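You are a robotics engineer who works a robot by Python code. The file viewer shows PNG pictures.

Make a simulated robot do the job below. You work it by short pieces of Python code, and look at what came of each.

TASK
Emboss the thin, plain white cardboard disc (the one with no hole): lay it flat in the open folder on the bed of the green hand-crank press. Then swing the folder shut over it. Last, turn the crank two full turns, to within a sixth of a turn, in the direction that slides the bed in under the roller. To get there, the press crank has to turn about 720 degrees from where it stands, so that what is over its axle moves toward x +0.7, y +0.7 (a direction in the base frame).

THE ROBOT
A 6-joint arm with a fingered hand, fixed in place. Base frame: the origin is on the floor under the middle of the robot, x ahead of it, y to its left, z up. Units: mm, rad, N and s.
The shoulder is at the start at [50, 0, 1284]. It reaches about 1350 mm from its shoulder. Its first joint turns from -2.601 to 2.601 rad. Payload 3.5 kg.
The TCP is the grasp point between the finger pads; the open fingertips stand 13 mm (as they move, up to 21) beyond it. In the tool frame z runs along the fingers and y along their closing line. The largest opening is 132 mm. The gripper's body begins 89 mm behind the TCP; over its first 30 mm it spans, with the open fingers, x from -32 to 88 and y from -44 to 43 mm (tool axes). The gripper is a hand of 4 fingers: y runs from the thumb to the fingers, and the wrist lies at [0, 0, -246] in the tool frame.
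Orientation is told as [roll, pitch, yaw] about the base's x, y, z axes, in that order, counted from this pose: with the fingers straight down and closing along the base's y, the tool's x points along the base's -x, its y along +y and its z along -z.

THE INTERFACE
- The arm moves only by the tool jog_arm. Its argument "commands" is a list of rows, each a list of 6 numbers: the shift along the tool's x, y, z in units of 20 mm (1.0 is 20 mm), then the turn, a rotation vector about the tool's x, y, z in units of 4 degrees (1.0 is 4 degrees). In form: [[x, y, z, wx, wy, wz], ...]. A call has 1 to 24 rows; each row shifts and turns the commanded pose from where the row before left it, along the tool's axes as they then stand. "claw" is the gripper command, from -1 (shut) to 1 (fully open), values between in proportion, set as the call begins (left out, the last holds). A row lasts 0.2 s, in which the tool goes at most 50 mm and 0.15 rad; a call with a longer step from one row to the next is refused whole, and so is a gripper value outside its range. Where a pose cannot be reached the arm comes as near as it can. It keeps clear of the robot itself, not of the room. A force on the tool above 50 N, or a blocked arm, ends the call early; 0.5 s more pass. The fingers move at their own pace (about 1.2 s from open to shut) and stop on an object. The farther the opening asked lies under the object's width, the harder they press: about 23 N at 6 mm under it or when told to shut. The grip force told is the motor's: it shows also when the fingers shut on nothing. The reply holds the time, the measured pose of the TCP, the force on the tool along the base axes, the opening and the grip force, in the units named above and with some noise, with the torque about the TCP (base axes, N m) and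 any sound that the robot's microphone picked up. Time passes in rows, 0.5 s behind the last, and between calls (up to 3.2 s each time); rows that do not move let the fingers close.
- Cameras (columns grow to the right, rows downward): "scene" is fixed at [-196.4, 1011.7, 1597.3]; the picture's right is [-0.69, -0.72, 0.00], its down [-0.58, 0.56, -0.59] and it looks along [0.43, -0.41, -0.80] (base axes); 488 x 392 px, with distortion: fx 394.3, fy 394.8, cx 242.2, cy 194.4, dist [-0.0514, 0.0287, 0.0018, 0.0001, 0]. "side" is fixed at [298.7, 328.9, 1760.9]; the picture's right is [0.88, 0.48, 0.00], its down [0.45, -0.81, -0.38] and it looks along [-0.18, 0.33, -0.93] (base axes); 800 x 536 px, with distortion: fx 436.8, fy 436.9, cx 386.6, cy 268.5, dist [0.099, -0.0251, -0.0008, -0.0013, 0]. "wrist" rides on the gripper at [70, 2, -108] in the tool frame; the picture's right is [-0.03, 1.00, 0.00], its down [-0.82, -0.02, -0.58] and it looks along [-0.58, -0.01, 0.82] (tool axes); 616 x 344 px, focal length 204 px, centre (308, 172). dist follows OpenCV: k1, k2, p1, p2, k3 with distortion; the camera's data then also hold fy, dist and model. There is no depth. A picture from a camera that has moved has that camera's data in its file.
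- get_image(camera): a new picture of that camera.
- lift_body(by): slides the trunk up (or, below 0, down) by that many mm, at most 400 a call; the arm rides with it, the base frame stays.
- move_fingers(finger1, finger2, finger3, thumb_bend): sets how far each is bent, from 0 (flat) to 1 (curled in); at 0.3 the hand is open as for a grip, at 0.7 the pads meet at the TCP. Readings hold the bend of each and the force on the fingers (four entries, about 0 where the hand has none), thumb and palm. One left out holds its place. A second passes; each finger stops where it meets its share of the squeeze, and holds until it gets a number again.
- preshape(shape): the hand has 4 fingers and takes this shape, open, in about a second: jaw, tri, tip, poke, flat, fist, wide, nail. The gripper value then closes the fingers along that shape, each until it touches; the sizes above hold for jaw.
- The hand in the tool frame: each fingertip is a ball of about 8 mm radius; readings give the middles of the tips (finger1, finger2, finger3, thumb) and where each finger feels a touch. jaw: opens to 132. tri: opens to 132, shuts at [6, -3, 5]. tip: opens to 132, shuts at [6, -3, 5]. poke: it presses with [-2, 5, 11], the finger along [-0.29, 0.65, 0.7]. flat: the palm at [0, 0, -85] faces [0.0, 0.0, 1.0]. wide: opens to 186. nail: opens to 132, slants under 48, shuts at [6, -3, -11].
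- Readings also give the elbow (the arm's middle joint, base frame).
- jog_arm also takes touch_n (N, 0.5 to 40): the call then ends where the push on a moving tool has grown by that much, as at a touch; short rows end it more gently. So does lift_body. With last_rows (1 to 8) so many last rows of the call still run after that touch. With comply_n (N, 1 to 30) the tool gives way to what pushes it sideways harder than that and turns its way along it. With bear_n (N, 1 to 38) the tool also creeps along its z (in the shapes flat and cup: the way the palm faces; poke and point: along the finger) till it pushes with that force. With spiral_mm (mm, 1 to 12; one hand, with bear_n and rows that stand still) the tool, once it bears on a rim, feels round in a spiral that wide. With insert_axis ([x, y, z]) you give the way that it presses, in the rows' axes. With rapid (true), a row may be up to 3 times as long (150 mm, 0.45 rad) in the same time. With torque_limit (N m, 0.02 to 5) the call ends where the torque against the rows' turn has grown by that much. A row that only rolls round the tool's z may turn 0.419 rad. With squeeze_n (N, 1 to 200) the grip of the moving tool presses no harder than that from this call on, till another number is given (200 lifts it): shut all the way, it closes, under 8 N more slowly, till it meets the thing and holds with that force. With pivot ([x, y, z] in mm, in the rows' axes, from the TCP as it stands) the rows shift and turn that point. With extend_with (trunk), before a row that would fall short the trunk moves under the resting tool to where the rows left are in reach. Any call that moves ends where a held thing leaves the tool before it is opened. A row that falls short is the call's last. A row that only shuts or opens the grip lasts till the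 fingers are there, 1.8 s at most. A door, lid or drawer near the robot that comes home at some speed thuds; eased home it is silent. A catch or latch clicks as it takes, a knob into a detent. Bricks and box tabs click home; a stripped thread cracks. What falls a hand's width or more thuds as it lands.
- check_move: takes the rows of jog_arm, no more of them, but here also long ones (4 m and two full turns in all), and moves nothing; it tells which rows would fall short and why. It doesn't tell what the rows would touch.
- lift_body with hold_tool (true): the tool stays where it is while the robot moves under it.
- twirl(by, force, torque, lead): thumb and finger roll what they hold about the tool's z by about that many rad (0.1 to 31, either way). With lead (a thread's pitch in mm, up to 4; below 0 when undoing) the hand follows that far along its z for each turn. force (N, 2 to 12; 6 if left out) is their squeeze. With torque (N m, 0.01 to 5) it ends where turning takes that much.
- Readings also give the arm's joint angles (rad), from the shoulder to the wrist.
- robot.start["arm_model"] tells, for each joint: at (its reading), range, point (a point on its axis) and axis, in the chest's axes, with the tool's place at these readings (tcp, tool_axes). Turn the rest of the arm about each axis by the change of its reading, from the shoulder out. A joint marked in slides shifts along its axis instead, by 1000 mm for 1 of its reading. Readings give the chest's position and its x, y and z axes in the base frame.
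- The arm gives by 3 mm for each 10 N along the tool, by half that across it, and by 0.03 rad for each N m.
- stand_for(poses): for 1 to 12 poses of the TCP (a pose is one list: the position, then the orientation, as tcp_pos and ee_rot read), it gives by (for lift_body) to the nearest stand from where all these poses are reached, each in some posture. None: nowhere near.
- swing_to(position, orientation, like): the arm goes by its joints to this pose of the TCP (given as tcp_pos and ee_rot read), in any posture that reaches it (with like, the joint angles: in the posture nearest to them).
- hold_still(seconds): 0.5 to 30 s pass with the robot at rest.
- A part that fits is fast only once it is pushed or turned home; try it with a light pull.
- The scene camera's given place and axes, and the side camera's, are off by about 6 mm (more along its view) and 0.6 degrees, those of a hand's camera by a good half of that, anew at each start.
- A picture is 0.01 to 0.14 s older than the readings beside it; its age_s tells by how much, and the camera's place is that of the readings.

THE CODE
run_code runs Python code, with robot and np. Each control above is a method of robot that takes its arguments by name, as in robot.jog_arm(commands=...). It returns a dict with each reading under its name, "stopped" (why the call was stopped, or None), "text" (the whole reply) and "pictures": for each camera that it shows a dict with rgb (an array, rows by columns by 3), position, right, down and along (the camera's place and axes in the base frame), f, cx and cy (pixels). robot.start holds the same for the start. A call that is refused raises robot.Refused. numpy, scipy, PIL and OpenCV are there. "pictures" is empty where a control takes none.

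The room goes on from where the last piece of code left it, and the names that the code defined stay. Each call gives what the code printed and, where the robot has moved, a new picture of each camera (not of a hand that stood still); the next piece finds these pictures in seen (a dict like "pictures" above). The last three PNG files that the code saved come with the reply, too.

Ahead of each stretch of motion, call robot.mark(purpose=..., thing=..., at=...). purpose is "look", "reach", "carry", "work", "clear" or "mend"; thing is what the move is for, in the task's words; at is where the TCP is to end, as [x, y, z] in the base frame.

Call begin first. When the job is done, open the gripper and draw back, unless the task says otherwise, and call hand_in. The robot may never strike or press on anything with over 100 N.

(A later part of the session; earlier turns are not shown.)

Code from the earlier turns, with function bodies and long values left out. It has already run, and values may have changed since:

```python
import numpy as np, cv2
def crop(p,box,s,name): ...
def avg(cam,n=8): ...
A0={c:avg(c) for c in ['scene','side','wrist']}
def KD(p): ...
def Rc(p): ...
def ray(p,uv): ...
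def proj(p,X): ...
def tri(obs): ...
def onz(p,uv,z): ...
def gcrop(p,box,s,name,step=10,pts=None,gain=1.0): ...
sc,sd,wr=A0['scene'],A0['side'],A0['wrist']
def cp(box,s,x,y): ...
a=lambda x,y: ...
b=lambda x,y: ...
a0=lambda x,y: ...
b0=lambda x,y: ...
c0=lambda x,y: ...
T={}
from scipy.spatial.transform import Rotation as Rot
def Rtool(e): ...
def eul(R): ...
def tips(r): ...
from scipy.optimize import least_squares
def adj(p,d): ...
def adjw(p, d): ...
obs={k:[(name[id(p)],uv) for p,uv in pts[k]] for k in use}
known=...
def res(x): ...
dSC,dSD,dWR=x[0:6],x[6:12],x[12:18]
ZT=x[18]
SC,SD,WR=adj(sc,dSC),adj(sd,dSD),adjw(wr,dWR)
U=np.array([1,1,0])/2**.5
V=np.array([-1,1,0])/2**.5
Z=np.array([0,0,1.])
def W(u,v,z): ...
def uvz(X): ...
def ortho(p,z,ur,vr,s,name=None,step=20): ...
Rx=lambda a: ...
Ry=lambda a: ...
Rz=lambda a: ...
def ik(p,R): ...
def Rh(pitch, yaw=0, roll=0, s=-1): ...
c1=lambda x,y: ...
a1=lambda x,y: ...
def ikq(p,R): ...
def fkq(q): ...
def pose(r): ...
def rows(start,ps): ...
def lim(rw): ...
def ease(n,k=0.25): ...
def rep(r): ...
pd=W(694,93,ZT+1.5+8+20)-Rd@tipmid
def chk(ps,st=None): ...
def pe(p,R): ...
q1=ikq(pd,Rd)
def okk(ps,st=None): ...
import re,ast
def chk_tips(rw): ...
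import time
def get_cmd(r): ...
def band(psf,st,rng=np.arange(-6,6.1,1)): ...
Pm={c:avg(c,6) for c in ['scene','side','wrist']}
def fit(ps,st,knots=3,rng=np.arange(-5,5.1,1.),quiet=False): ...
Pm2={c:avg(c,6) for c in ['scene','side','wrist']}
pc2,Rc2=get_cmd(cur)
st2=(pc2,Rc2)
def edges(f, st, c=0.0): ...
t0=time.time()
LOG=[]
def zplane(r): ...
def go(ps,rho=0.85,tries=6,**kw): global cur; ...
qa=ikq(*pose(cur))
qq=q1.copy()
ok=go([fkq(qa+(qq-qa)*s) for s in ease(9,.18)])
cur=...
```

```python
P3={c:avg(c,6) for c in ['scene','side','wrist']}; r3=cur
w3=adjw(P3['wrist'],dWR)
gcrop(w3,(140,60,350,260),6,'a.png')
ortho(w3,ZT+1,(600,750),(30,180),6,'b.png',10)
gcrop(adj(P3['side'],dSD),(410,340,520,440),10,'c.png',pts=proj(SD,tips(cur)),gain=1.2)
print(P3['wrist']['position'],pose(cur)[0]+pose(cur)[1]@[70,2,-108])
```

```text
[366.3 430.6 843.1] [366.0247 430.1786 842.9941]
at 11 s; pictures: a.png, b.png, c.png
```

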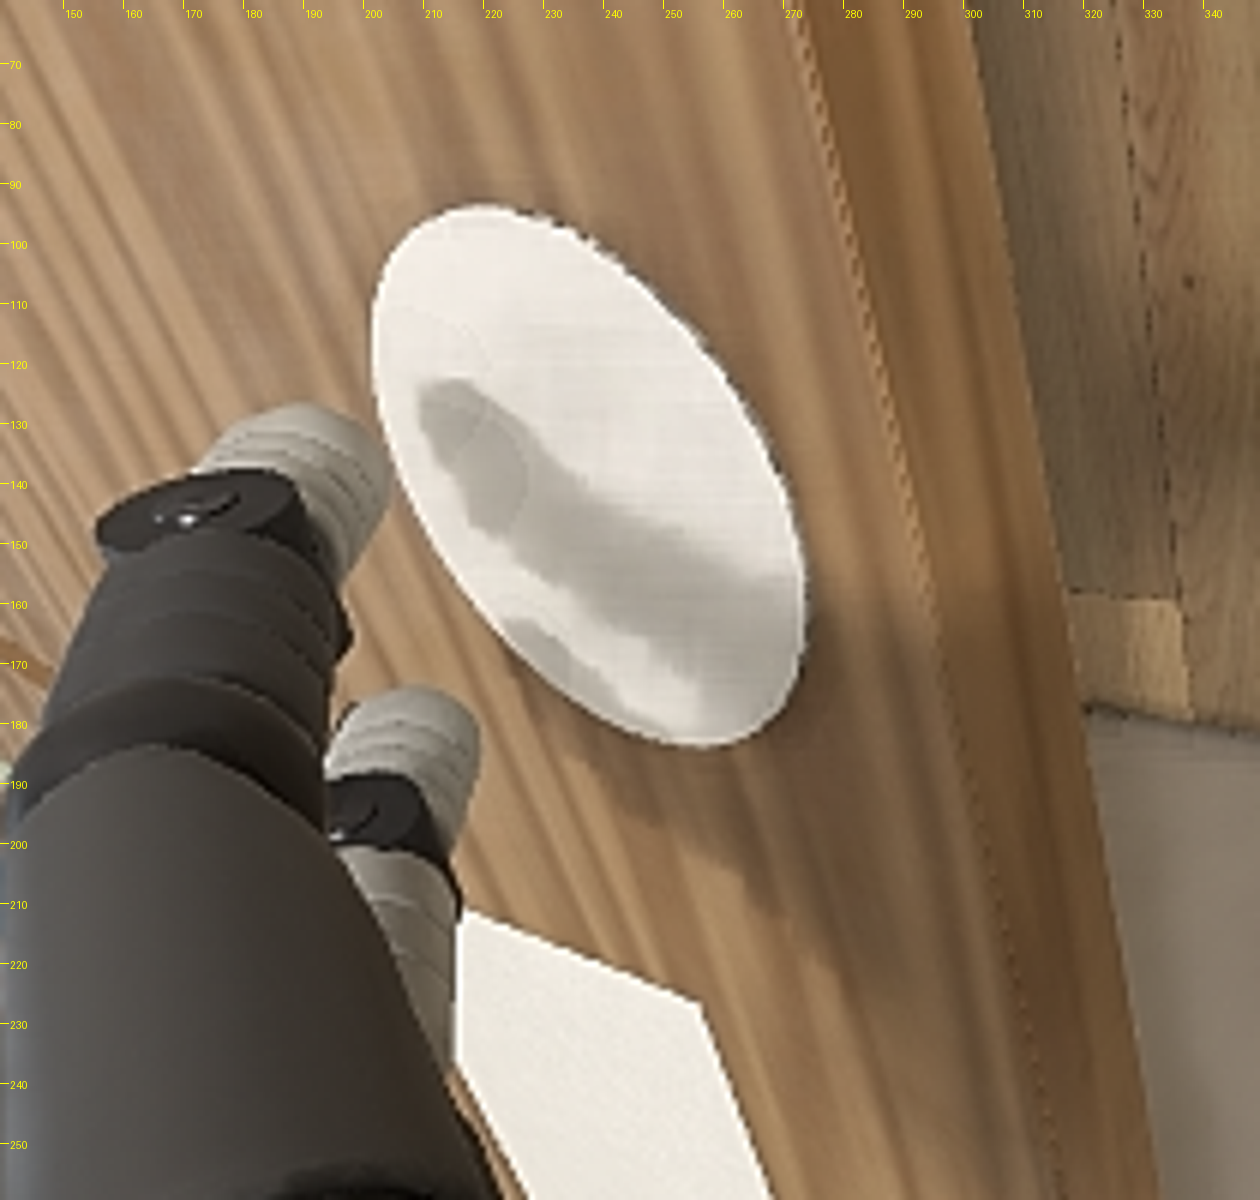

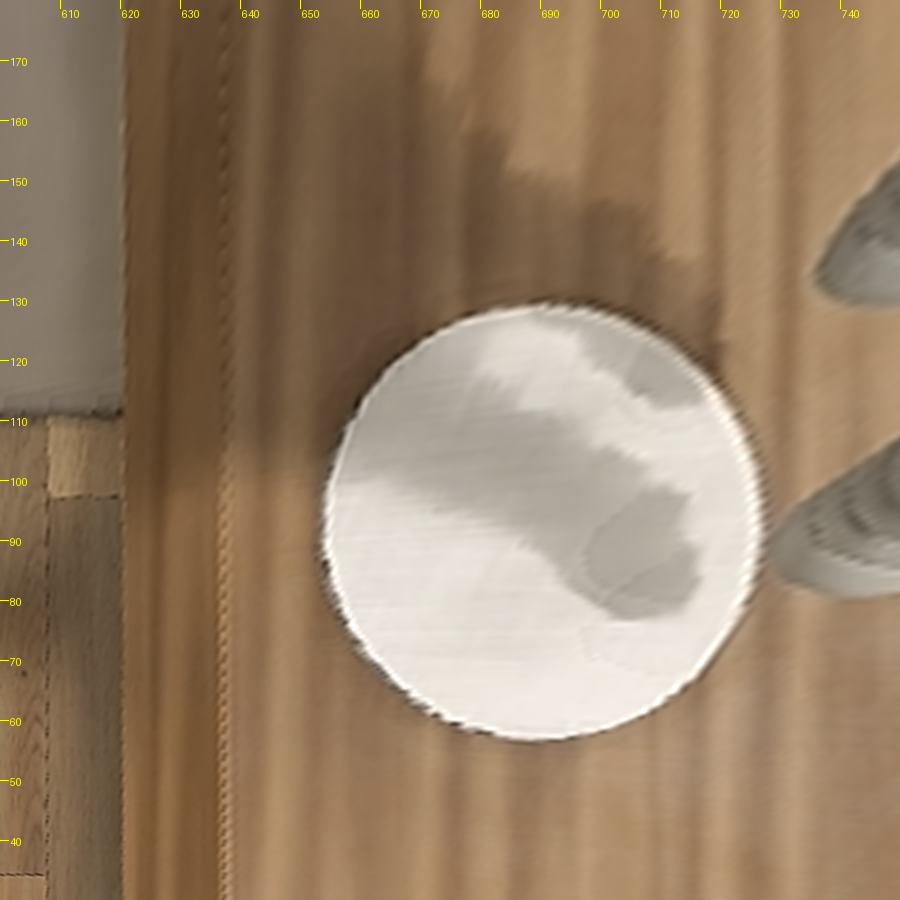

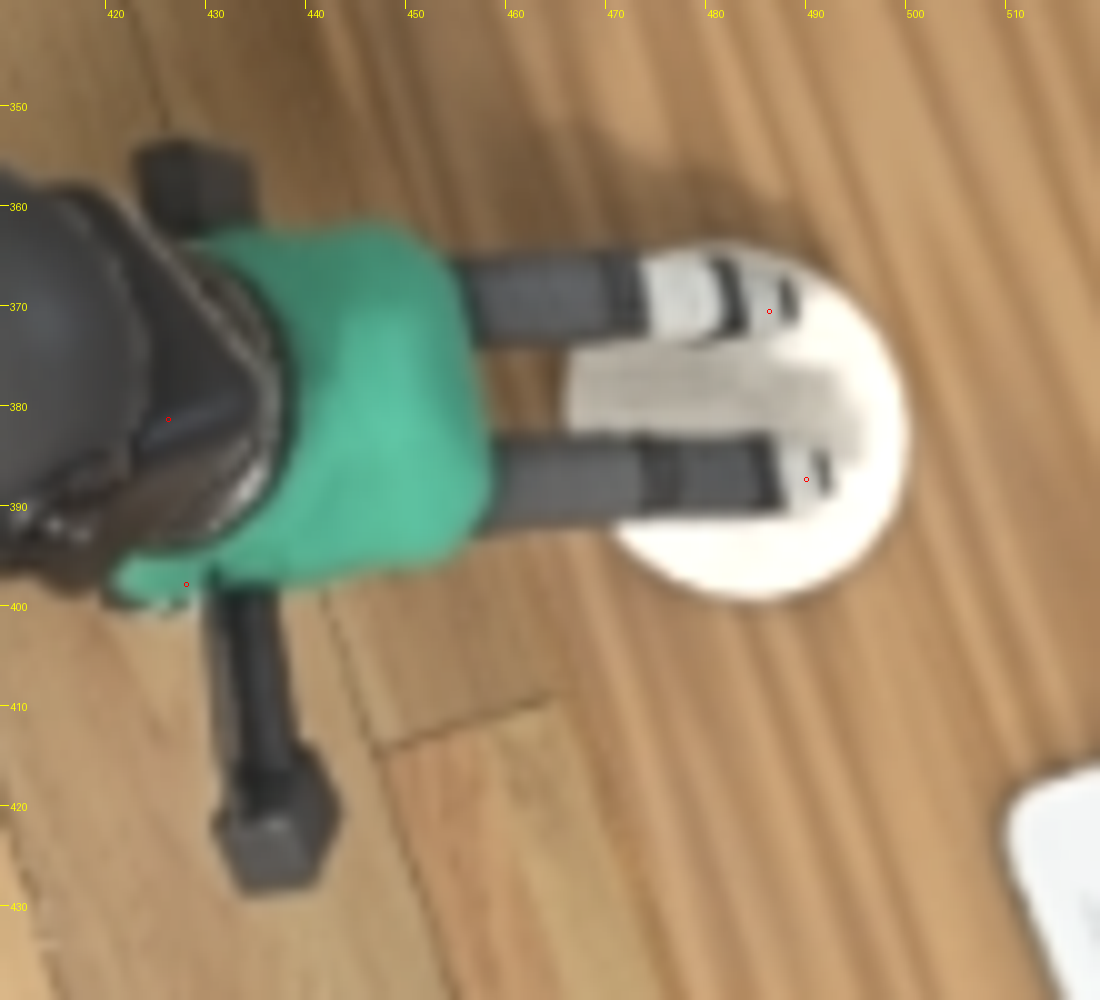

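```python
robot.mark(purpose="reach",thing="white cardboard disc",at=[float(x) for x in pose(cur)[0]-23*Z])
cur=robot.lift_body(by=-27,touch_n=2.5); rep(cur); print(cur['text'])
```

```text
t 13.1 stopped: the force on the tool changed by as much as was asked; the commanded pose is now the measured one | uvz [629.3 103.3 725.7] z-axis [ 0.498 -0.089 -0.863] x-axis [-0.172 -0.985  0.002] | F uvz [-0.1 -0.2  2. ] open 132.1 grip 0.0 ff [0.0, 0.0, 0.9, 0.0, 0.9, 0.0]
 tips tool [[18.3, 74.3, 4.8], [-18.5, 73.1, 5.3], [-17.8, -75.4, 5.3], [18.3, -75.4, 4.5]] 
 tips uvz [[565.3, 95.8, 684.0], [572.9, 131.9, 684.1], [699.1, 109.2, 759.2], [692.4, 73.7, 760.0]] bend [0.3, 0.3, 0.29, 0.3]
  touch: [-, -, [-17.7, -71.1, 10.7], [18.4, -70.8, 11.0]]
clock: 13.1
tcp_pos: [371.9, 518.0, 725.7]
ee_rot: [-0.53, 0.002, 2.183]
force: [0.1, -0.2, 2.0]
wrist_torque: [0.05, -0.16, 0.03]
opening: 132.1
gripper_force: 0.0
shape: jaw
bend: [0.3, 0.3, 0.29, 0.3]
finger forces: [0.0, 0.0, 0.9, 0.0, 0.9, 0.0]
fingertips: [[18.3, 74.3, 4.8], [-18.5, 73.1, 5.3], [-17.8, -75.4, 5.3], [18.3, -75.4, 4.5]]
touch: [-, -, [-17.7, -71.1, 10.7], [18.4, -70.8, 11.0]]
joint angles: [-1.115, 0.0, 0.009, 0.009, -0.278, -1.112, -2.574]
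elbow: [223.2, 356.8, 934.2]
trunk travel left (down, up): [-603.0, 367.0]
chest position: [-0.2, 0.7, 937.5]
chest axes: [[1.0, 0.0, 0.0001], [0.0, 1.0, 0.0001], [-0.0001, -0.0001, 1.0]]
stopped: the force on the tool changed by as much as was asked; the commanded pose is now the measured one
at 13 s; pictures: scene, wrist, side
```

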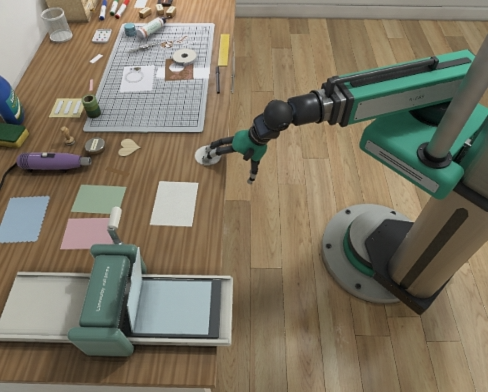

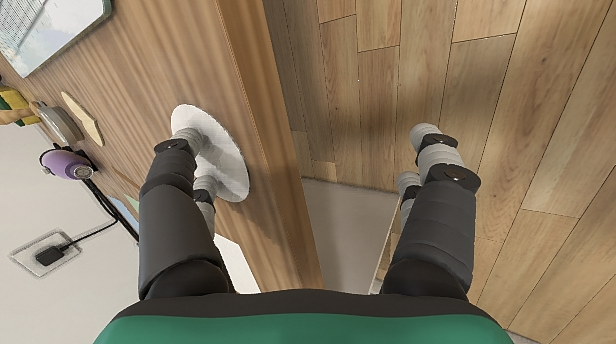

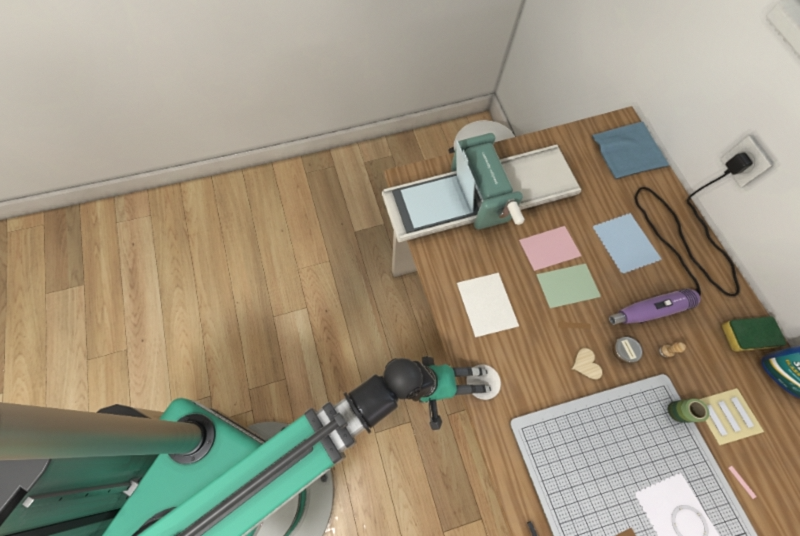

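```python
from scipy.interpolate import CubicSpline
def curve(wp,n,k=.25):
    wp=np.array(wp,float); d=np.r_[0,np.cumsum(np.linalg.norm(np.diff(wp,axis=0),axis=1))]
    return CubicSpline(d/d[-1],wp,bc_type='natural')(ease(n,k))
def onplane(p,R,r=None):
    w=p-246.3*R[:,2]; return p+(zplane(r or cur)-w[2])*Z,R
def run(ps,st=None,**kw):
    """plain rows from the commanded pose, resumed after a short row"""
    global cur
    ps=list(ps)
    for t in range(6):
        s_=st or get_cmd(cur); st=None
        rw=rows(s_,ps[:24]); cur=robot.jog_arm(commands=rw,**kw); LOG.append(cur)
        m_=re.search(r'approached as far as the arm can: row (\d+)',cur['text'])
        print('  call:',lim(rw),'| short at',m_.group(1) if m_ else None,'| stopped',cur['stopped'],'| F',uvz(cur['force']).round(1),cur['finger forces'])
        if cur['stopped']: return False
        ps=ps[int(m_.group(1))-1:] if m_ else ps[24:]
        if not ps: return True
        kw.pop('claw',None)
    return False
p,R=pose(cur)
robot.mark(purpose="work",thing="white cardboard disc",at=[float(x) for x in p+W(-46,182,-3)])
cur=robot.lift_body(by=-3.5); rep(cur)
st=get_cmd(cur); print(ikq(*st),zplane(cur),uvz(st[0]))
pn,Rn=onplane(*st)
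if 2.5<cur['force'][2]<12:
    ok=run([(pn+W(du,dv,0),Rn) for du,dv in curve([(0,0),(-20,38),(-33,90),(-40,150)],11)],st); rep(cur)
```

```text
t 13.9 stopped: None | uvz [628.8 104.3 723.1] z-axis [ 0.503 -0.091 -0.859] x-axis [-0.172 -0.985  0.003] | F uvz [-0.5  0.4  4.5] open 132.0 grip 0.0 ff [0.0, 0.1, 2.0, 0.1, 2.5, 0.0]
 tips tool [[18.3, 74.3, 4.8], [-18.5, 73.1, 5.3], [-17.8, -75.4, 5.3], [18.3, -75.4, 4.5]] 
 tips uvz [[565.2, 96.7, 681.0], [572.8, 132.8, 681.1], [698.4, 110.3, 757.1], [691.8, 74.8, 757.9]] bend [0.3, 0.3, 0.29, 0.3]
  touch: [-, -, [-18.2, -71.3, 10.3], [17.6, -72.0, 9.7]]
[  1.1151 499.0303 933.86    -0.2763   1.114   -2.5751] 934.0 [629.827  104.3205 721.1999]
  call: max step 17.4 mm 0.000 rad, 11 rows | short at None | stopped None | F [-0.2 -2.1  7.7] [0.0, 0.0, 3.4, 0.0, 4.1, 0.0]
t 16.5 stopped: None | uvz [589.6 251.9 723.6] z-axis [ 0.512 -0.094 -0.854] x-axis [-0.177 -0.984  0.002] | F uvz [-0.2 -2.1  7.7] open 131.7 grip 0.1 ff [0.0, 0.0, 3.4, 0.0, 4.1, 0.0]
 tips tool [[18.3, 74.3, 4.8], [-18.5, 73.1, 5.3], [-18.1, -73.9, 4.4], [18.3, -73.2, 5.4]] 
 tips uvz [[526.3, 244.6, 680.9], [534.1, 280.6, 681.0], [657.2, 258.2, 758.2], [650.6, 222.3, 757.1]] bend [0.3, 0.3, 0.3, 0.3]
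  touch: [-, -, [-17.8, -72.1, 9.9], [18.6, -70.9, 10.6]]
at 17 s; pictures: scene, wrist, side
```

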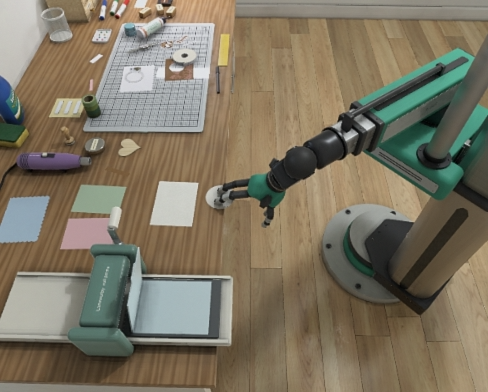

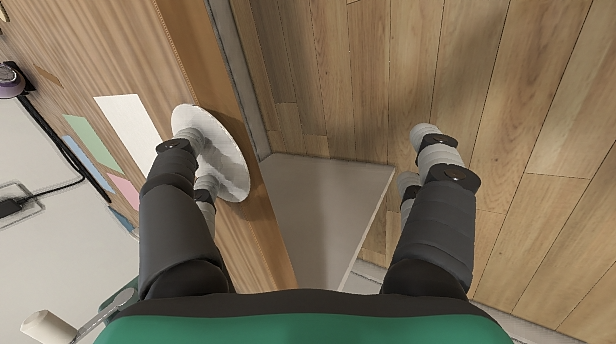

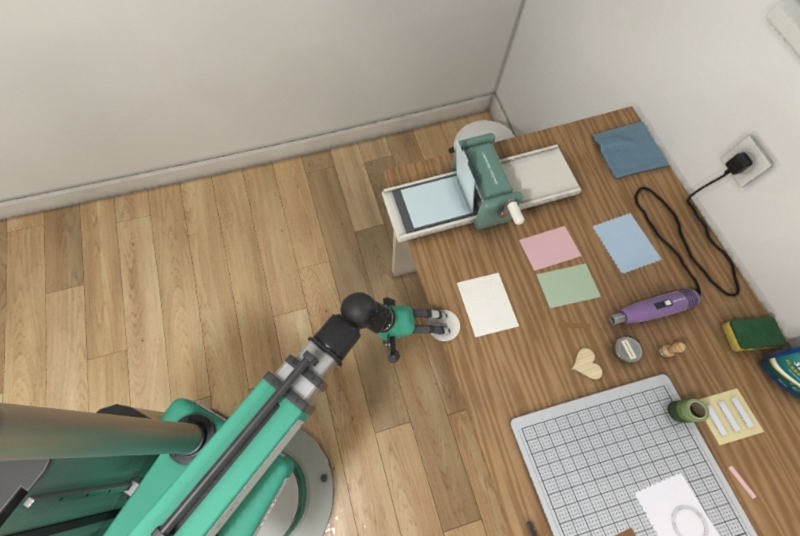

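```python
P4={c:avg(c,6) for c in ['scene','side','wrist']}; r4=cur
w4=adjw(P4['wrist'],dWR)
ZD=752.2
ortho(w4,ZD,(590,740),(170,320),6,'a.png',10)
ortho(adj(P4['side'],dSD),ZD,(590,740),(170,320),6,'b.png',10)
gcrop(w4,(0,250,200,344),6,'c.png')
def fitdisc(p,z,c0,r0=37,s=4,thr=None):
    im=ortho(p,z,(c0[0]-55,c0[0]+55),(c0[1]-55,c0[1]+55),s); g=im[...,2]
    P_=[]
    for a_ in np.radians(np.arange(0,360,3)):
        rr=np.arange(r0-9,r0+9,.25); xs=(55+rr*np.cos(a_))*s; ys=(55-rr*np.sin(a_))*s
        pr=cv2.remap(g,xs[None].astype(np.float32),ys[None].astype(np.float32),cv2.INTER_LINEAR)[0]
        d=np.convolve(pr,[1,1,1,0,-1,-1,-1],'valid'); i=np.argmin(d)
        if d[i]<-60: P_.append([c0[0]+rr[i+3]*np.cos(a_),c0[1]+rr[i+3]*np.sin(a_)])
    P_=np.array(P_); o=least_squares(lambda x:np.hypot(*(P_-x[:2]).T)-x[2],[*c0,r0],loss='cauchy',f_scale=.5)
    return o.x.round(1),len(P_),int((np.abs(o.fun)<1).sum())
print(fitdisc(w3,ZD,(690.7,93.3)),fitdisc(SD,ZD,(690.7,93.3)),fitdisc(SC,ZD,(690.7,93.3)))
print(fitdisc(w4,ZD,(650,242)),fitdisc(adj(P4['side'],dSD),ZD,(650,242)),fitdisc(adj(P4['scene'],dSC),ZD,(650,242)))
```

```text
(array([691.3,  93.4,  36.5]), 120, 120) (array([690.5,  93.7,  38. ]), 120, 120) (array([690.6,  91.9,  37.9]), 115, 103)
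(array([646.3, 240.2,  36.2]), 103, 88) (array([648.6, 240.3,  38.1]), 83, 74) (array([648.8, 238.7,  38.2]), 55, 49)
at 17 s; pictures: a.png, b.png, c.png
```

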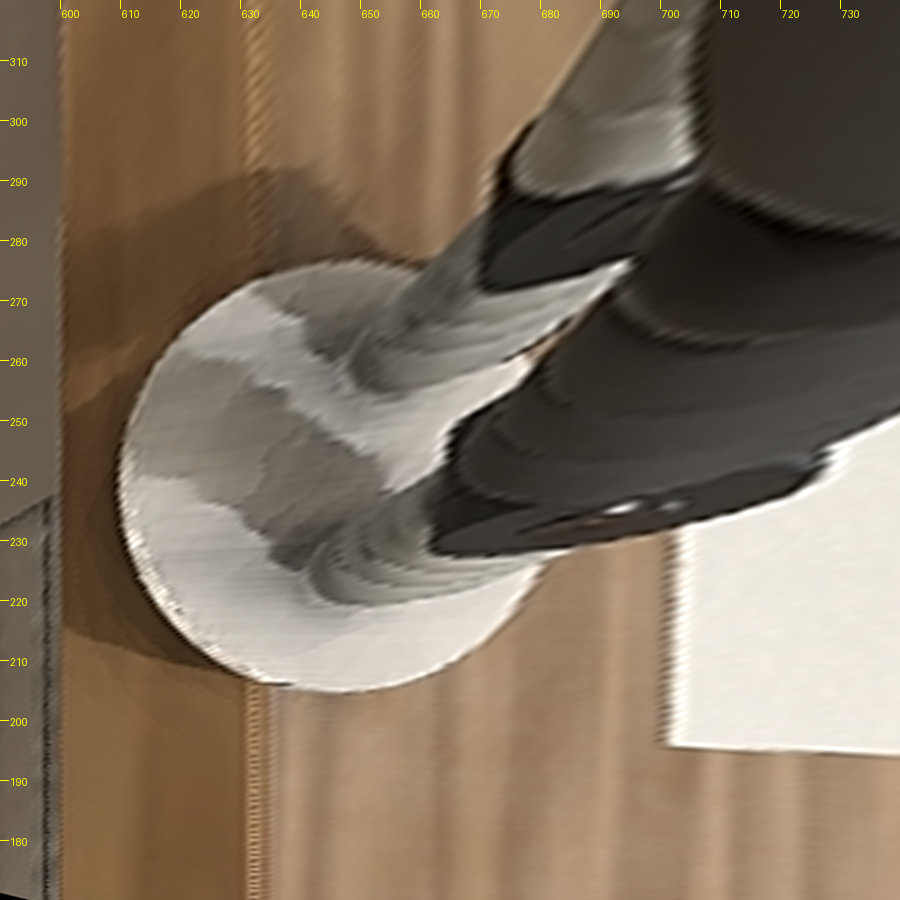

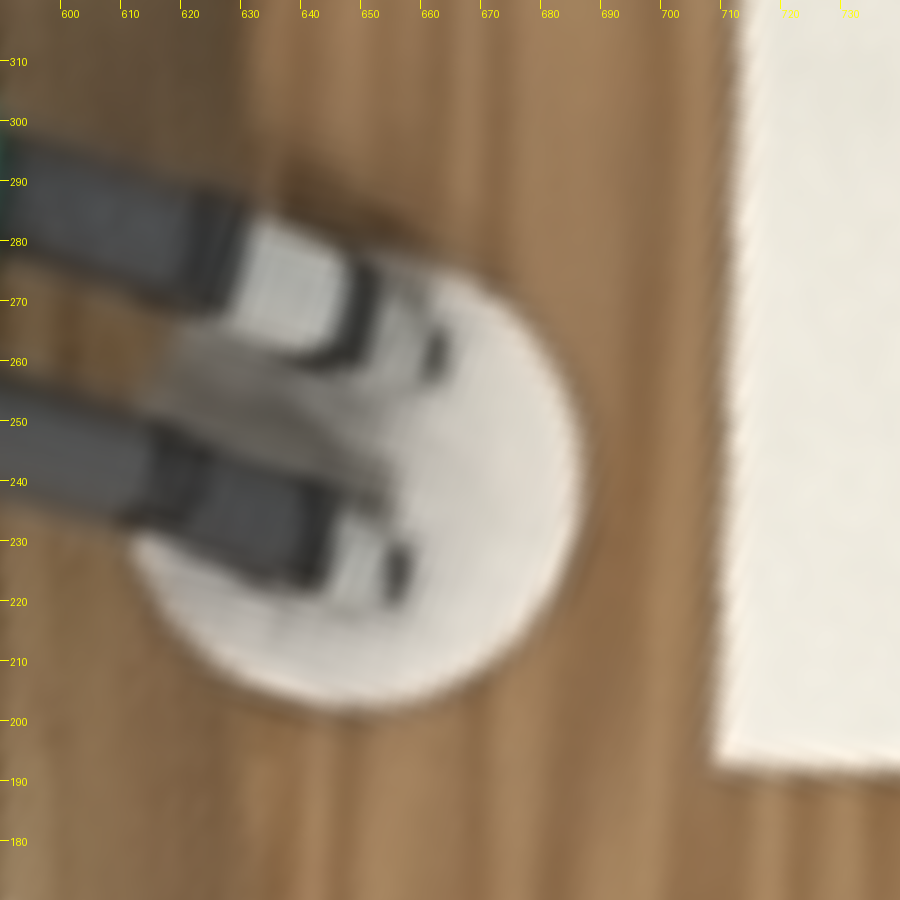

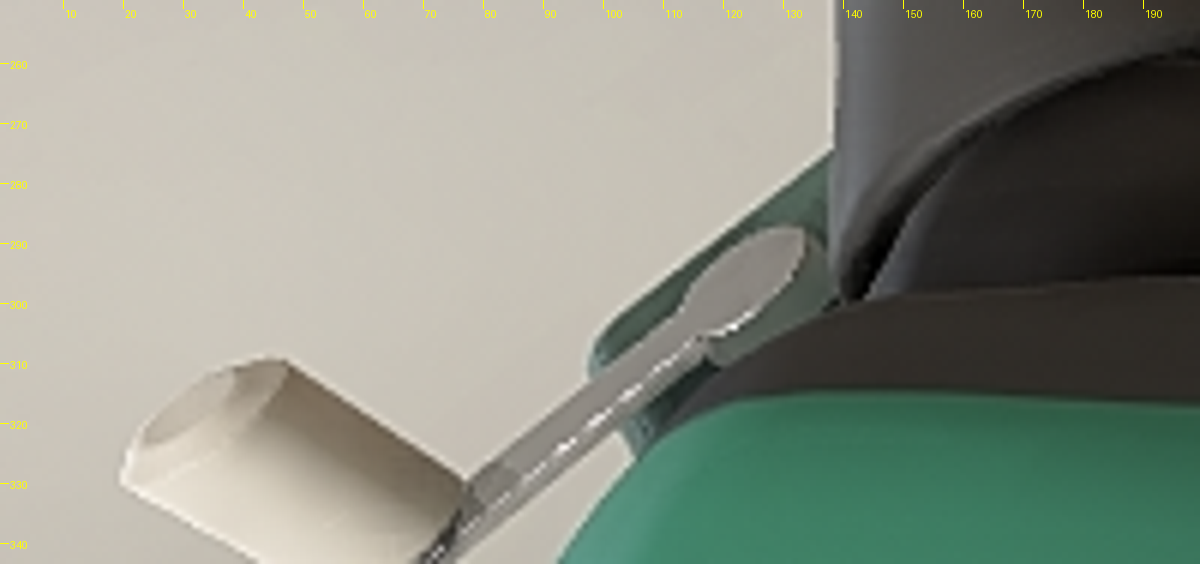

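```python
from scipy.ndimage import map_coordinates
views={'sc':('sc',A0['scene']),'sd':('sd',A0['side']),'w0':('w',A0['wrist']),'wm1':('w',Pm['wrist']),'wm2':('w',Pm2['wrist']),'w3':('w',P3['wrist']),'w4':('w',P4['wrist'])}
rects={'white':[764.0+1.8,260.6,107.7,139.2,np.radians(-2.0)],'green':[969.5,250.5,127,88,np.radians(-2.5)],'pink':[969,356,127,88,np.radians(1.8)]}
def rect_pts(g,n=9):
    c=np.array(g[:2]); a_=np.array([np.cos(g[4]),np.sin(g[4])]); b_=np.array([-a_[1],a_[0]]); out=[]
    for si,(nrm,tan,h,l) in enumerate([(a_,b_,g[2],g[3]),(-a_,b_,g[2],g[3]),(b_,a_,g[3],g[2]),(-b_,a_,g[3],g[2])]):
        for t in np.linspace(-.4,.4,n): out.append((si,c+nrm*h/2+tan*l*t,tan,nrm))
    return out
def circ_pts(g,n=36):
    return [(0,np.array(g[:2])+g[2]*np.array([np.cos(a_),np.sin(a_)]),np.array([-np.sin(a_),np.cos(a_)]),np.array([np.cos(a_),np.sin(a_)])) for a_ in np.linspace(0,2*np.pi,n,endpoint=False)]
def camof(vn,dsc,dsd,dw,dv=None):
    k,p=views[vn]
    if k=='sc': return adj(p,dsc)
    if k=='sd': return adj(p,dsd)
    q=adjw(p,dw); return adj(q,dv) if dv is not None else q
def find_edges(cam,plist,z,rad=4):
    img=np.asarray(cam['rgb']); lin=(img/255.)**2.2; g=lin[...,2]; H,Wd=g.shape; out=[]
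    for si,c,tan,nrm in plist:
        X=W(*c,z)
        if (X-cam['position'])@cam['along']<30: continue
        a_,b_,c_=proj(cam,[X,W(*(c+tan),z),W(*(c+nrm),z)]); t=(b_-a_)/np.linalg.norm(b_-a_); n=np.array([-t[1],t[0]]); n*=np.sign(n@(c_-a_))
        if not(8<a_[0]<Wd-8 and 8<a_[1]<H-8): continue
        ss=np.arange(-rad-3,rad+3.01,.25); co=a_[None,None]+ss[:,None,None]*n+np.array([-1,0,1])[None,:,None]*t
        pr=map_coordinates(g,[co[...,1],co[...,0]],order=1).mean(1)
        rgb_o=np.array([map_coordinates(img[...,k],[co[-4:,:,1],co[-4:,:,0]],order=1).mean() for k in range(3)])
        hi,lo=pr[:8].mean(),pr[-8:].mean()
        if hi<0.2 or hi<2.2*lo or pr[:8].std()>.08*hi or rgb_o[0]<1.3*rgb_o[2]: continue
        i=np.where(pr<(hi+lo)/2)[0][0]
        if i==0: continue
        s0=ss[i-1]+.25*(pr[i-1]-(hi+lo)/2)/(pr[i-1]-pr[i]); out.append((si,a_+s0*n,n))
    return out
E=[]
for vn in views:
    cam=camof(vn,dSC,dSD,dWR*0.5)
    for k,g in rects.items():
        e_=find_edges(cam,rect_pts(g),ZT-.5); E.append((vn,k,e_))
    k='disc1' if vn=='w4' else 'disc0'
    E.append((vn,k,find_edges(cam,circ_pts([648,240.3,37.5] if vn=='w4' else [690.5,93.4,37.5]),ZD)))
views['sd4']=('sd',P4['side']); E.append(('sd4','disc1',find_edges(camof('sd4',dSC,dSD,dWR),circ_pts([648.6,240.3,37.5]),ZD)))
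E=[e for e in E if len(e[2])>3]; print([(a_,b_,len(c_)) for a_,b_,c_ in E])
wv=[v for v in views if views[v][0]=='w']
def backz(cam,px,z):
    K,D=KD(cam); n=cv2.undistortPoints(np.array(px,float)[:,None],K,D)[:,0]; d=np.c_[n,np.ones(len(n))]@Rc(cam); o=np.array(cam['position'])
    return uvz(o+d*((z-o[2])/d[:,2])[:,None])[:,:2]
def sdist(k,g,si,q):
    if k.startswith('disc'): return np.hypot(*(q-g[:2]).T)-g[2]
    a_=np.array([np.cos(g[4]),np.sin(g[4])]); b_=np.array([-a_[1],a_[0]]); N=np.array([a_,-a_,b_,-b_])[si]; h=np.array([g[2],g[2],g[3],g[3]])[si]/2
    return ((q-g[:2])*N).sum(1)-h
known2=known+[(2,tips(r3)[2],(410+762/10-.5,340+300/10-.5)),(2,tips(r3)[3],(410+802/10-.5,340+474/10-.5))]
offpl=['fold_front_crankside','fold_front_far','hinge_far','lid_far','lid_crank','knob_tip','matgrid1','matgrid2']
def unpack(x):
    d={'sc':x[0:6],'sd':x[6:12],'w':x[12:18],'zt':x[18],'bias':dict(zip(['sc','sd','w'],x[19:22]))}
    G={'white':x[22:27],'green':x[27:32],'pink':x[32:37],'disc0':x[37:40],'disc1':np.r_[x[40:42],x[39]]}
    dv={v:x[42+6*i:48+6*i] for i,v in enumerate(wv)}; return d,G,dv,x[42+6*len(wv):].reshape(-1,3)
def res2(x):
    d,G,dv,XX=unpack(x); r=[]
    for k,s in [('sc',(4,.007)),('sd',(4,.007)),('w',(2.2,.004))]: r+=list(d[k][:3]/s[0])+list(d[k][3:]/s[1])
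    for v in wv: r+=list(dv[v][:3]/.5)+list(dv[v][3:]/.0012)
    r+=[b_/.25 for b_ in d['bias'].values()]; r.append((d['zt']+1-752.2)/1.0)
    cams={v:camof(v,d['sc'],d['sd'],d['w'],dv.get(v)) for v in views}
    for vn,k,e_ in E:
        si=np.array([e[0] for e in e_]); px=np.array([e[1] for e in e_]); n=np.array([e[2] for e in e_]); z=d['zt']+(1 if k.startswith('disc') else 0.2)
        s0=sdist(k,G[k],si,backz(cams[vn],px,z)); s1=sdist(k,G[k],si,backz(cams[vn],px+n*.5,z))
        r+=list(np.arcsinh((s0/(2*(s1-s0))-d['bias'][views[vn][0]])/.35))
    cl=[cams['sc'],cams['sd'],cams['w0']]
    for k,Xk in zip(offpl,XX):
        for c,uv in obs[k]: r+=list((proj(cl[c],Xk)[0]-uv)/.6)
    for c,Xk,uv in known2: r+=list((proj(cl[min(c,1)],Xk)[0]-uv)/.7)
    return np.array(r)
x0=np.r_[dSC,dSD,dWR*.5,751.2,0,0,0,rects['white'],rects['green'],rects['pink'],690.5,93.4,37.5,648.6,240.3,np.zeros(6*len(wv)),np.array([T[k] for k in offpl]).ravel()]
o=least_squares(res2,x0,x_scale='jac',max_nfev=25); d,G,dv,XX=unpack(o.x); print(o.cost,len(o.fun)); print(d); print(G); print(dv)
for k,Xk in zip(offpl,XX): print(k,uvz(Xk).round(1))
```

```text
[('sc', 'white', 36), ('sc', 'green', 26), ('sc', 'pink', 21), ('sc', 'disc0', 36), ('sd', 'white', 36), ('sd', 'green', 31), ('sd', 'pink', 31), ('sd', 'disc0', 36), ('w0', 'white', 33), ('w0', 'disc0', 36), ('wm1', 'white', 35), ('wm1', 'green', 27), ('wm1', 'pink', 27), ('wm2', 'white', 36), ('wm2', 'green', 27), ('wm2', 'pink', 27), ('wm2', 'disc0', 28), ('w3', 'white', 24), ('w3', 'disc0', 31), ('w4', 'white', 15), ('w4', 'green', 5), ('w4', 'pink', 7), ('w4', 'disc1', 18), ('sd4', 'disc1', 11)]
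91.31704696988486 746
{'sc': array([ 4.8887, -1.2921,  2.9401,  0.0059,  0.0036, -0.0049]), 'sd': array([-1.723 ,  0.2808,  4.3173, -0.0002, -0.0038, -0.0054]), 'w': array([ 1.0142, -0.7153, -7.9419,  0.0001,  0.0041, -0.0049]), 'zt': np.float64(750.5013655608622), 'bias': {'sc': np.float64(-0.11720945070322517), 'sd': np.float64(-0.08208063120033937), 'w': np.float64(0.05047621813899912)}}
{'white': array([768.7905, 261.1148, 108.096 , 140.0825,  -0.034 ]), 'green': array([973.5799, 251.1657, 127.1396,  89.0006,  -0.0508]), 'pink': array([973.4765, 356.3452, 127.08  ,  88.6742,   0.0347]), 'disc0': array([693.1269,  93.1176,  37.8826]), 'disc1': array([651.2083, 239.8595,  37.8826])}
{'w0': array([ 0.3438,  0.1709, -0.365 ,  0.0004,  0.0008,  0.0004]), 'wm1': array([-0.228 , -0.2546, -0.1408,  0.0002,  0.0003, -0.0002]), 'wm2': array([ 0.2207, -0.2579,  0.4074, -0.0004, -0.0011,  0.0005]), 'w3': array([-0.5857, -0.3105,  0.1361,  0.0002,  0.0009,  0.0005]), 'w4': array([ 0.3682, -0.0317,  0.0512,  0.0006, -0.    , -0.0003])}
fold_front_crankside [654.8 492.8 780.2]
fold_front_far [655.8 608.5 780.4]
hinge_far [810.1 608.5 781.8]
lid_far [785.4 607.6 935.6]
lid_crank [787.  491.5 934. ]
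knob_tip [857.5 386.  902.9]
matgrid1 [734.2 -19.3 755.5]
matgrid2 [1064.5  -19.   754.6]
at 17 s; pictures: none, as the robot has not moved
```

```python
dSC,dSD,dWR=d['sc'].copy(),d['sd'].copy(),d['w'].copy(); ZT=float(d['zt']); ZD=ZT+1
SC,SD=adj(sc,dSC),adj(sd,dSD)
def ballpts(cam,c,r=8,n=24):
    dd=c-cam['position']; L=np.linalg.norm(dd); dd=dd/L; a_=np.cross(dd,[0.3,.2,1]); a_/=np.linalg.norm(a_); b_=np.cross(dd,a_)
    return proj(cam,[c+r*(np.cos(t)*a_+np.sin(t)*b_) for t in np.linspace(0,2*np.pi,n,endpoint=False)])
w3=adjw(P3['wrist'],dWR); w4=adj(adjw(P4['wrist'],dWR),dv['w4'])
gcrop(w3,(150,110,470,220),4.5,'a.png',pts=np.vstack([ballpts(w3,c) for c in tips(r3)]))
s4=adj(P4['side'],dSD)
gcrop(s4,(400,300,470,350),14,'b.png',step=5,pts=np.vstack([ballpts(s4,c) for c in tips(r4)[2:]]))
ortho(w4,ZT,(590,740),(170,320),6,'c.png',10)
```

```text
at 17 s; pictures: a.png, b.png, c.png
```

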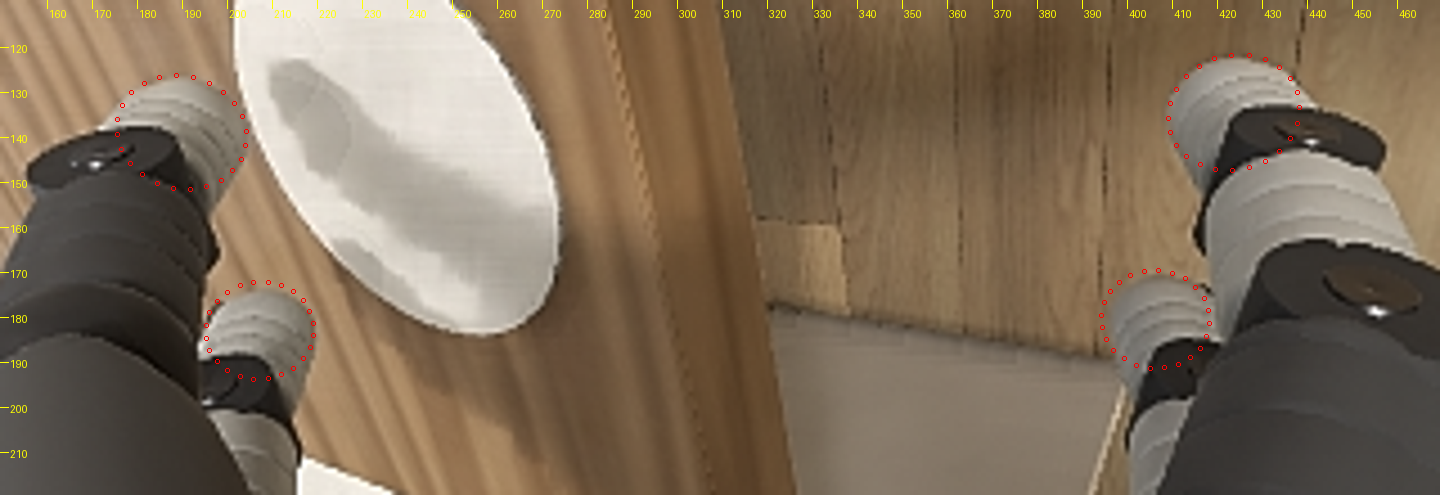

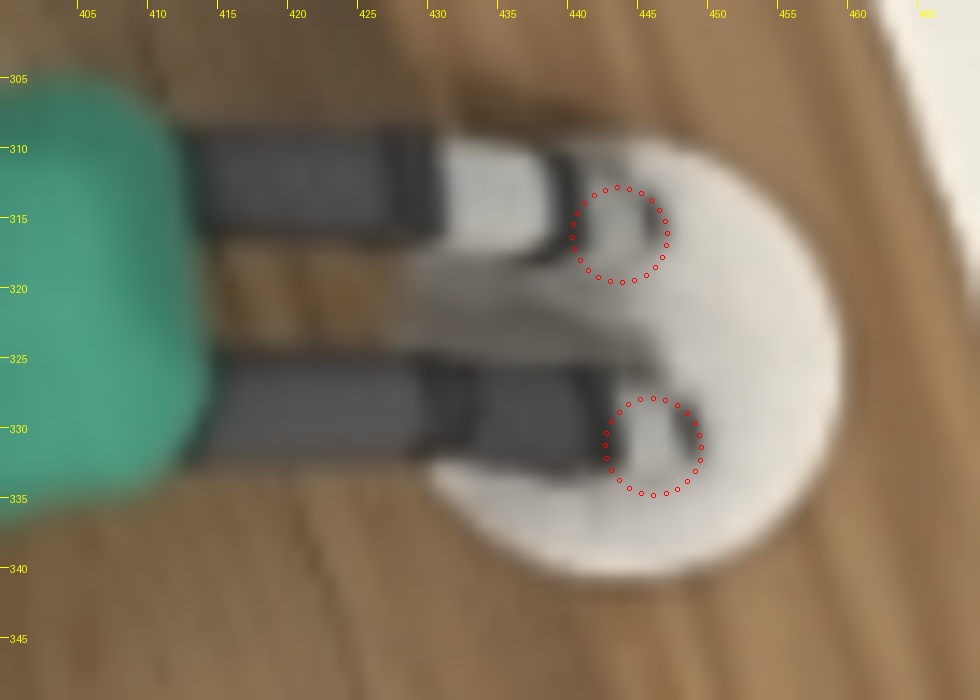

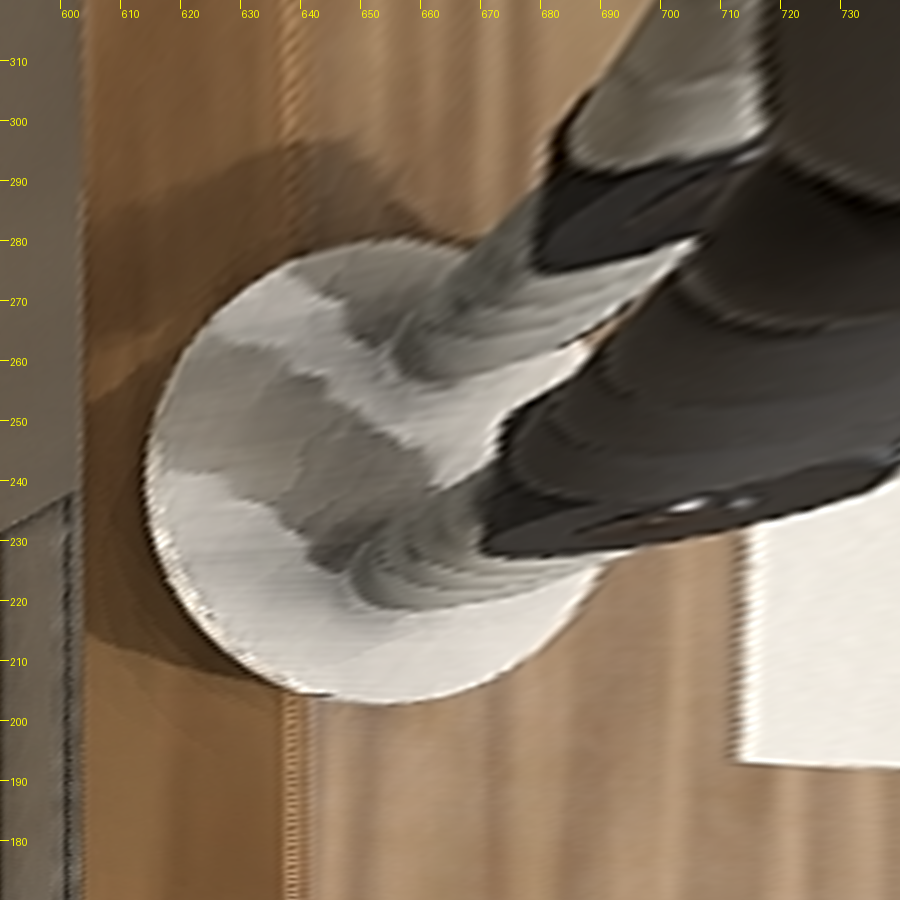

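```python
st=get_cmd(cur); pn,Rn=onplane(*st); print(uvz(st[0]),uvz(pn),uvz(pose(cur)[0]))
robot.mark(purpose="work",thing="white cardboard disc",at=[float(x) for x in pn+W(-4.5,38,0)])
ok=run([(pn+W(-4.5,38,0)*s,Rn) for s in (.2,.55,.85,1)],st); rep(cur)
P5={c:avg(c,4) for c in ['scene','side','wrist']}; r5=cur
w5=adjw(P5['wrist'],dWR)
print(fitdisc(w5,ZD,(647,277)),fitdisc(adj(P5['side'],dSD),ZD,(647,277)),fitdisc(adj(P5['scene'],dSC),ZD,(647,277)))
ortho(w5,ZD-.5,(590,740),(200,350),6,'c.png',10)
```

```text
[590.2073 254.1643 721.3749] [590.2073 254.1643 720.748 ] [589.5856 251.8714 723.6   ]
  call: max step 13.4 mm 0.000 rad, 4 rows | short at None | stopped None | F [ 0.3 -2.1  7.1] [0.0, 0.1, 3.6, 0.1, 4.0, 0.0]
t 17.7 stopped: None | uvz [586.1 289.8 723.3] z-axis [ 0.511 -0.095 -0.854] x-axis [-0.179 -0.984  0.002] | F uvz [ 0.3 -2.1  7.1] open 131.5 grip 0.0 ff [0.0, 0.1, 3.6, 0.1, 4.0, 0.0]
 tips tool [[18.3, 74.3, 4.8], [-18.5, 73.1, 5.3], [-18.1, -73.9, 4.4], [18.3, -73.2, 5.4]] 
 tips uvz [[522.8, 282.6, 680.6], [530.6, 318.6, 680.7], [653.7, 295.9, 757.9], [647.1, 260.1, 756.8]] bend [0.3, 0.3, 0.3, 0.3]
  touch: [-, -, [-18.0, -71.0, 9.9], [18.1, -70.7, 10.0]]
(array([645.3, 276.6,  37.9]), 105, 86) (array([647.9, 277.3,  38.3]), 82, 73) (array([648. , 277. ,  38.2]), 51, 50)
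at 18 s; pictures: scene, wrist, side, c.png
```

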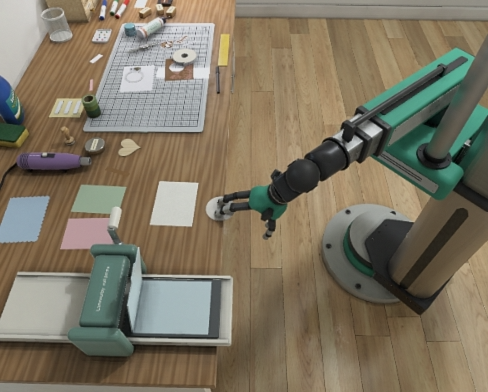

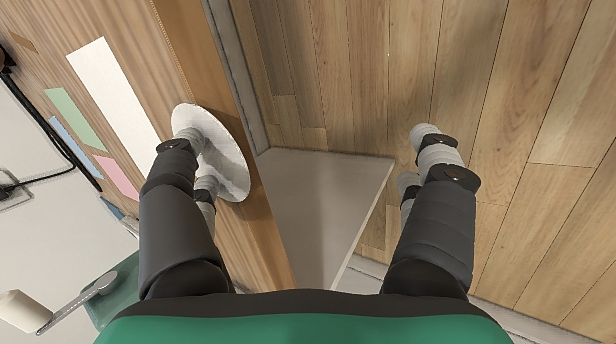

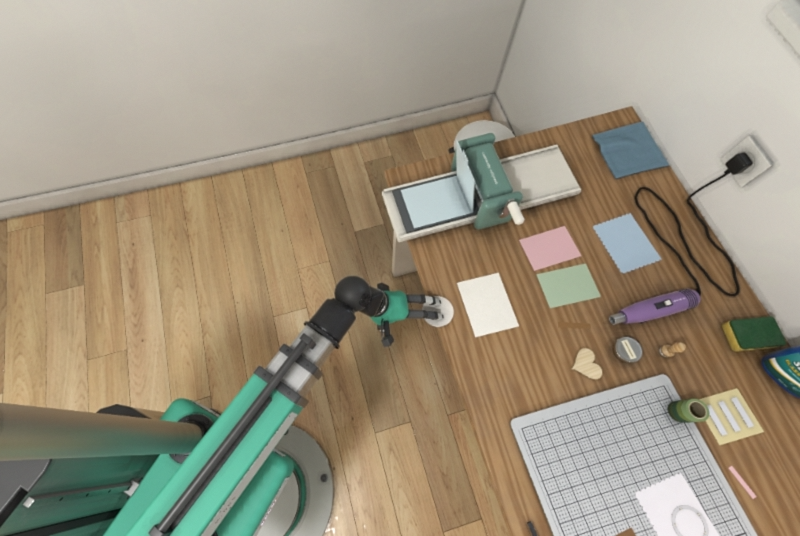

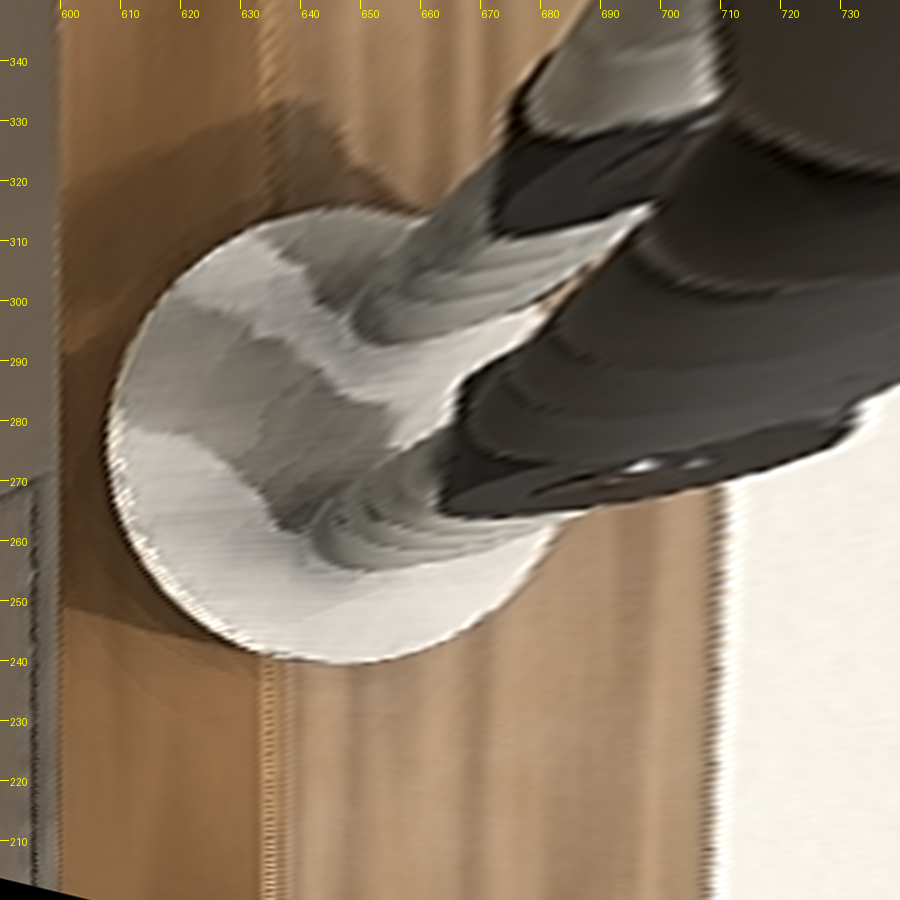

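```python
def angs(R):
    z=uvz(R[:,2]); return np.degrees(np.arcsin(-z[2])),np.degrees(np.arctan2(-z[1],z[0]))
def wp(uw,vw,pitch,yaw,zw=None):
    R=Rh(pitch,yaw); return W(uw,vw,zplane(cur) if zw is None else zw)+246.3*R[:,2],R
st=get_cmd(cur); th0,yw0=angs(st[1]); w0=uvz(st[0]-246.3*st[1][:,2]); print(th0,yw0,w0,zplane(cur))
w1=uvz(W(590,300,0)-246.3*Rh(0,10)[:,2])
sl=3.1*np.cos(np.radians(10))*th0
ps=[]
for s in ease(13,.25):
    du=-sl*s+(w1[0]-w0[0]+sl)*s*s; sv=sl*np.tan(np.radians(10)); dv_=sv*s+(w1[1]-w0[1]-sv)*s*s
    ps.append(wp(w0[0]+du,w0[1]+dv_,th0*(1-s),yw0+(10-yw0)*s))
for p,R in ps: print(uvz(p+R@[0,-74,5]).round(1),uvz(p+R@[0,74,5]).round(1),ikq(p,R)[1].round(0))
print(lim(rows(st,ps)))
robot.mark(purpose="reach",thing="white cardboard disc",at=[float(x) for x in W(590,300,751)])
ok=run(ps[:4],st)
if ok: ok=run(ps[4:],claw=14/66-1)
rep(cur)
```

```text
59.70379398631928 10.138892879341096 [463.448  314.0143 933.4543] 933.3000000000001
[651.2 280.4 758.2] [527.1 302.6 680.5] 550.0
[651.  280.5 771.1] [532.2 301.8 685.5] 543.0
[650.3 280.9 790.5] [539.6 300.6 694.3] 534.0
[648.6 281.5 812.6] [547.7 299.5 705.9] 525.0
[645.9 282.5 835.9] [555.7 298.6 719.6] 517.0
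[642.1 283.9 860. ] [563.5 297.8 735.4] 511.0
[637.1 285.6 884.9] [570.8 297.4 753.1] 505.0
[630.8 287.7 910.2] [577.5 297.1 772.5] 500.0
[623.3 290.1 935.8] [583.4 297.2 793.4] 497.0
[614.5 293.  961.3] [588.5 297.6 815.7] 494.0
[605.  295.9 984.9] [592.2 298.2 837.5] 492.0
[ 597.7  298.3 1001.4] [594.3 298.9 853.5] 491.0
[ 594.9  299.1 1007.3] [594.9 299.1 859.3] 490.0
max step 23.6 mm 0.098 rad, 13 rows
  call: max step 16.7 mm 0.098 rad, 4 rows | short at None | stopped None | F [-0.1  0.2 -0.3] [0.0, 0.1, 0.0, 0.0, 0.1, 0.0]
  call: max step 23.6 mm 0.098 rad, 9 rows | short at None | stopped None | F [0.4 0.1 0.1] [0.0, 0.1, 0.0, 0.1, 0.0, 0.1]
t 21.3 stopped: None | uvz [589.3 300.9 932.8] z-axis [ 0.984 -0.176  0.001] x-axis [-0.176 -0.984 -0.002] | F uvz [0.4 0.1 0.1] open 17.7 grip 13.5 ff [0.0, 0.1, 0.0, 0.1, 0.0, 0.1]
 tips tool [[18.4, 6.8, 1.8], [-18.1, 6.9, 2.0], [-18.2, -7.1, 1.3], [18.5, -14.8, 3.7]] 
 tips uvz [[587.8, 282.5, 926.0], [594.5, 318.4, 925.9], [593.8, 318.6, 939.9], [589.7, 282.1, 947.6]] bend [0.71, 0.71, 0.71, 0.64]
at 21 s; pictures: scene, wrist, side
```

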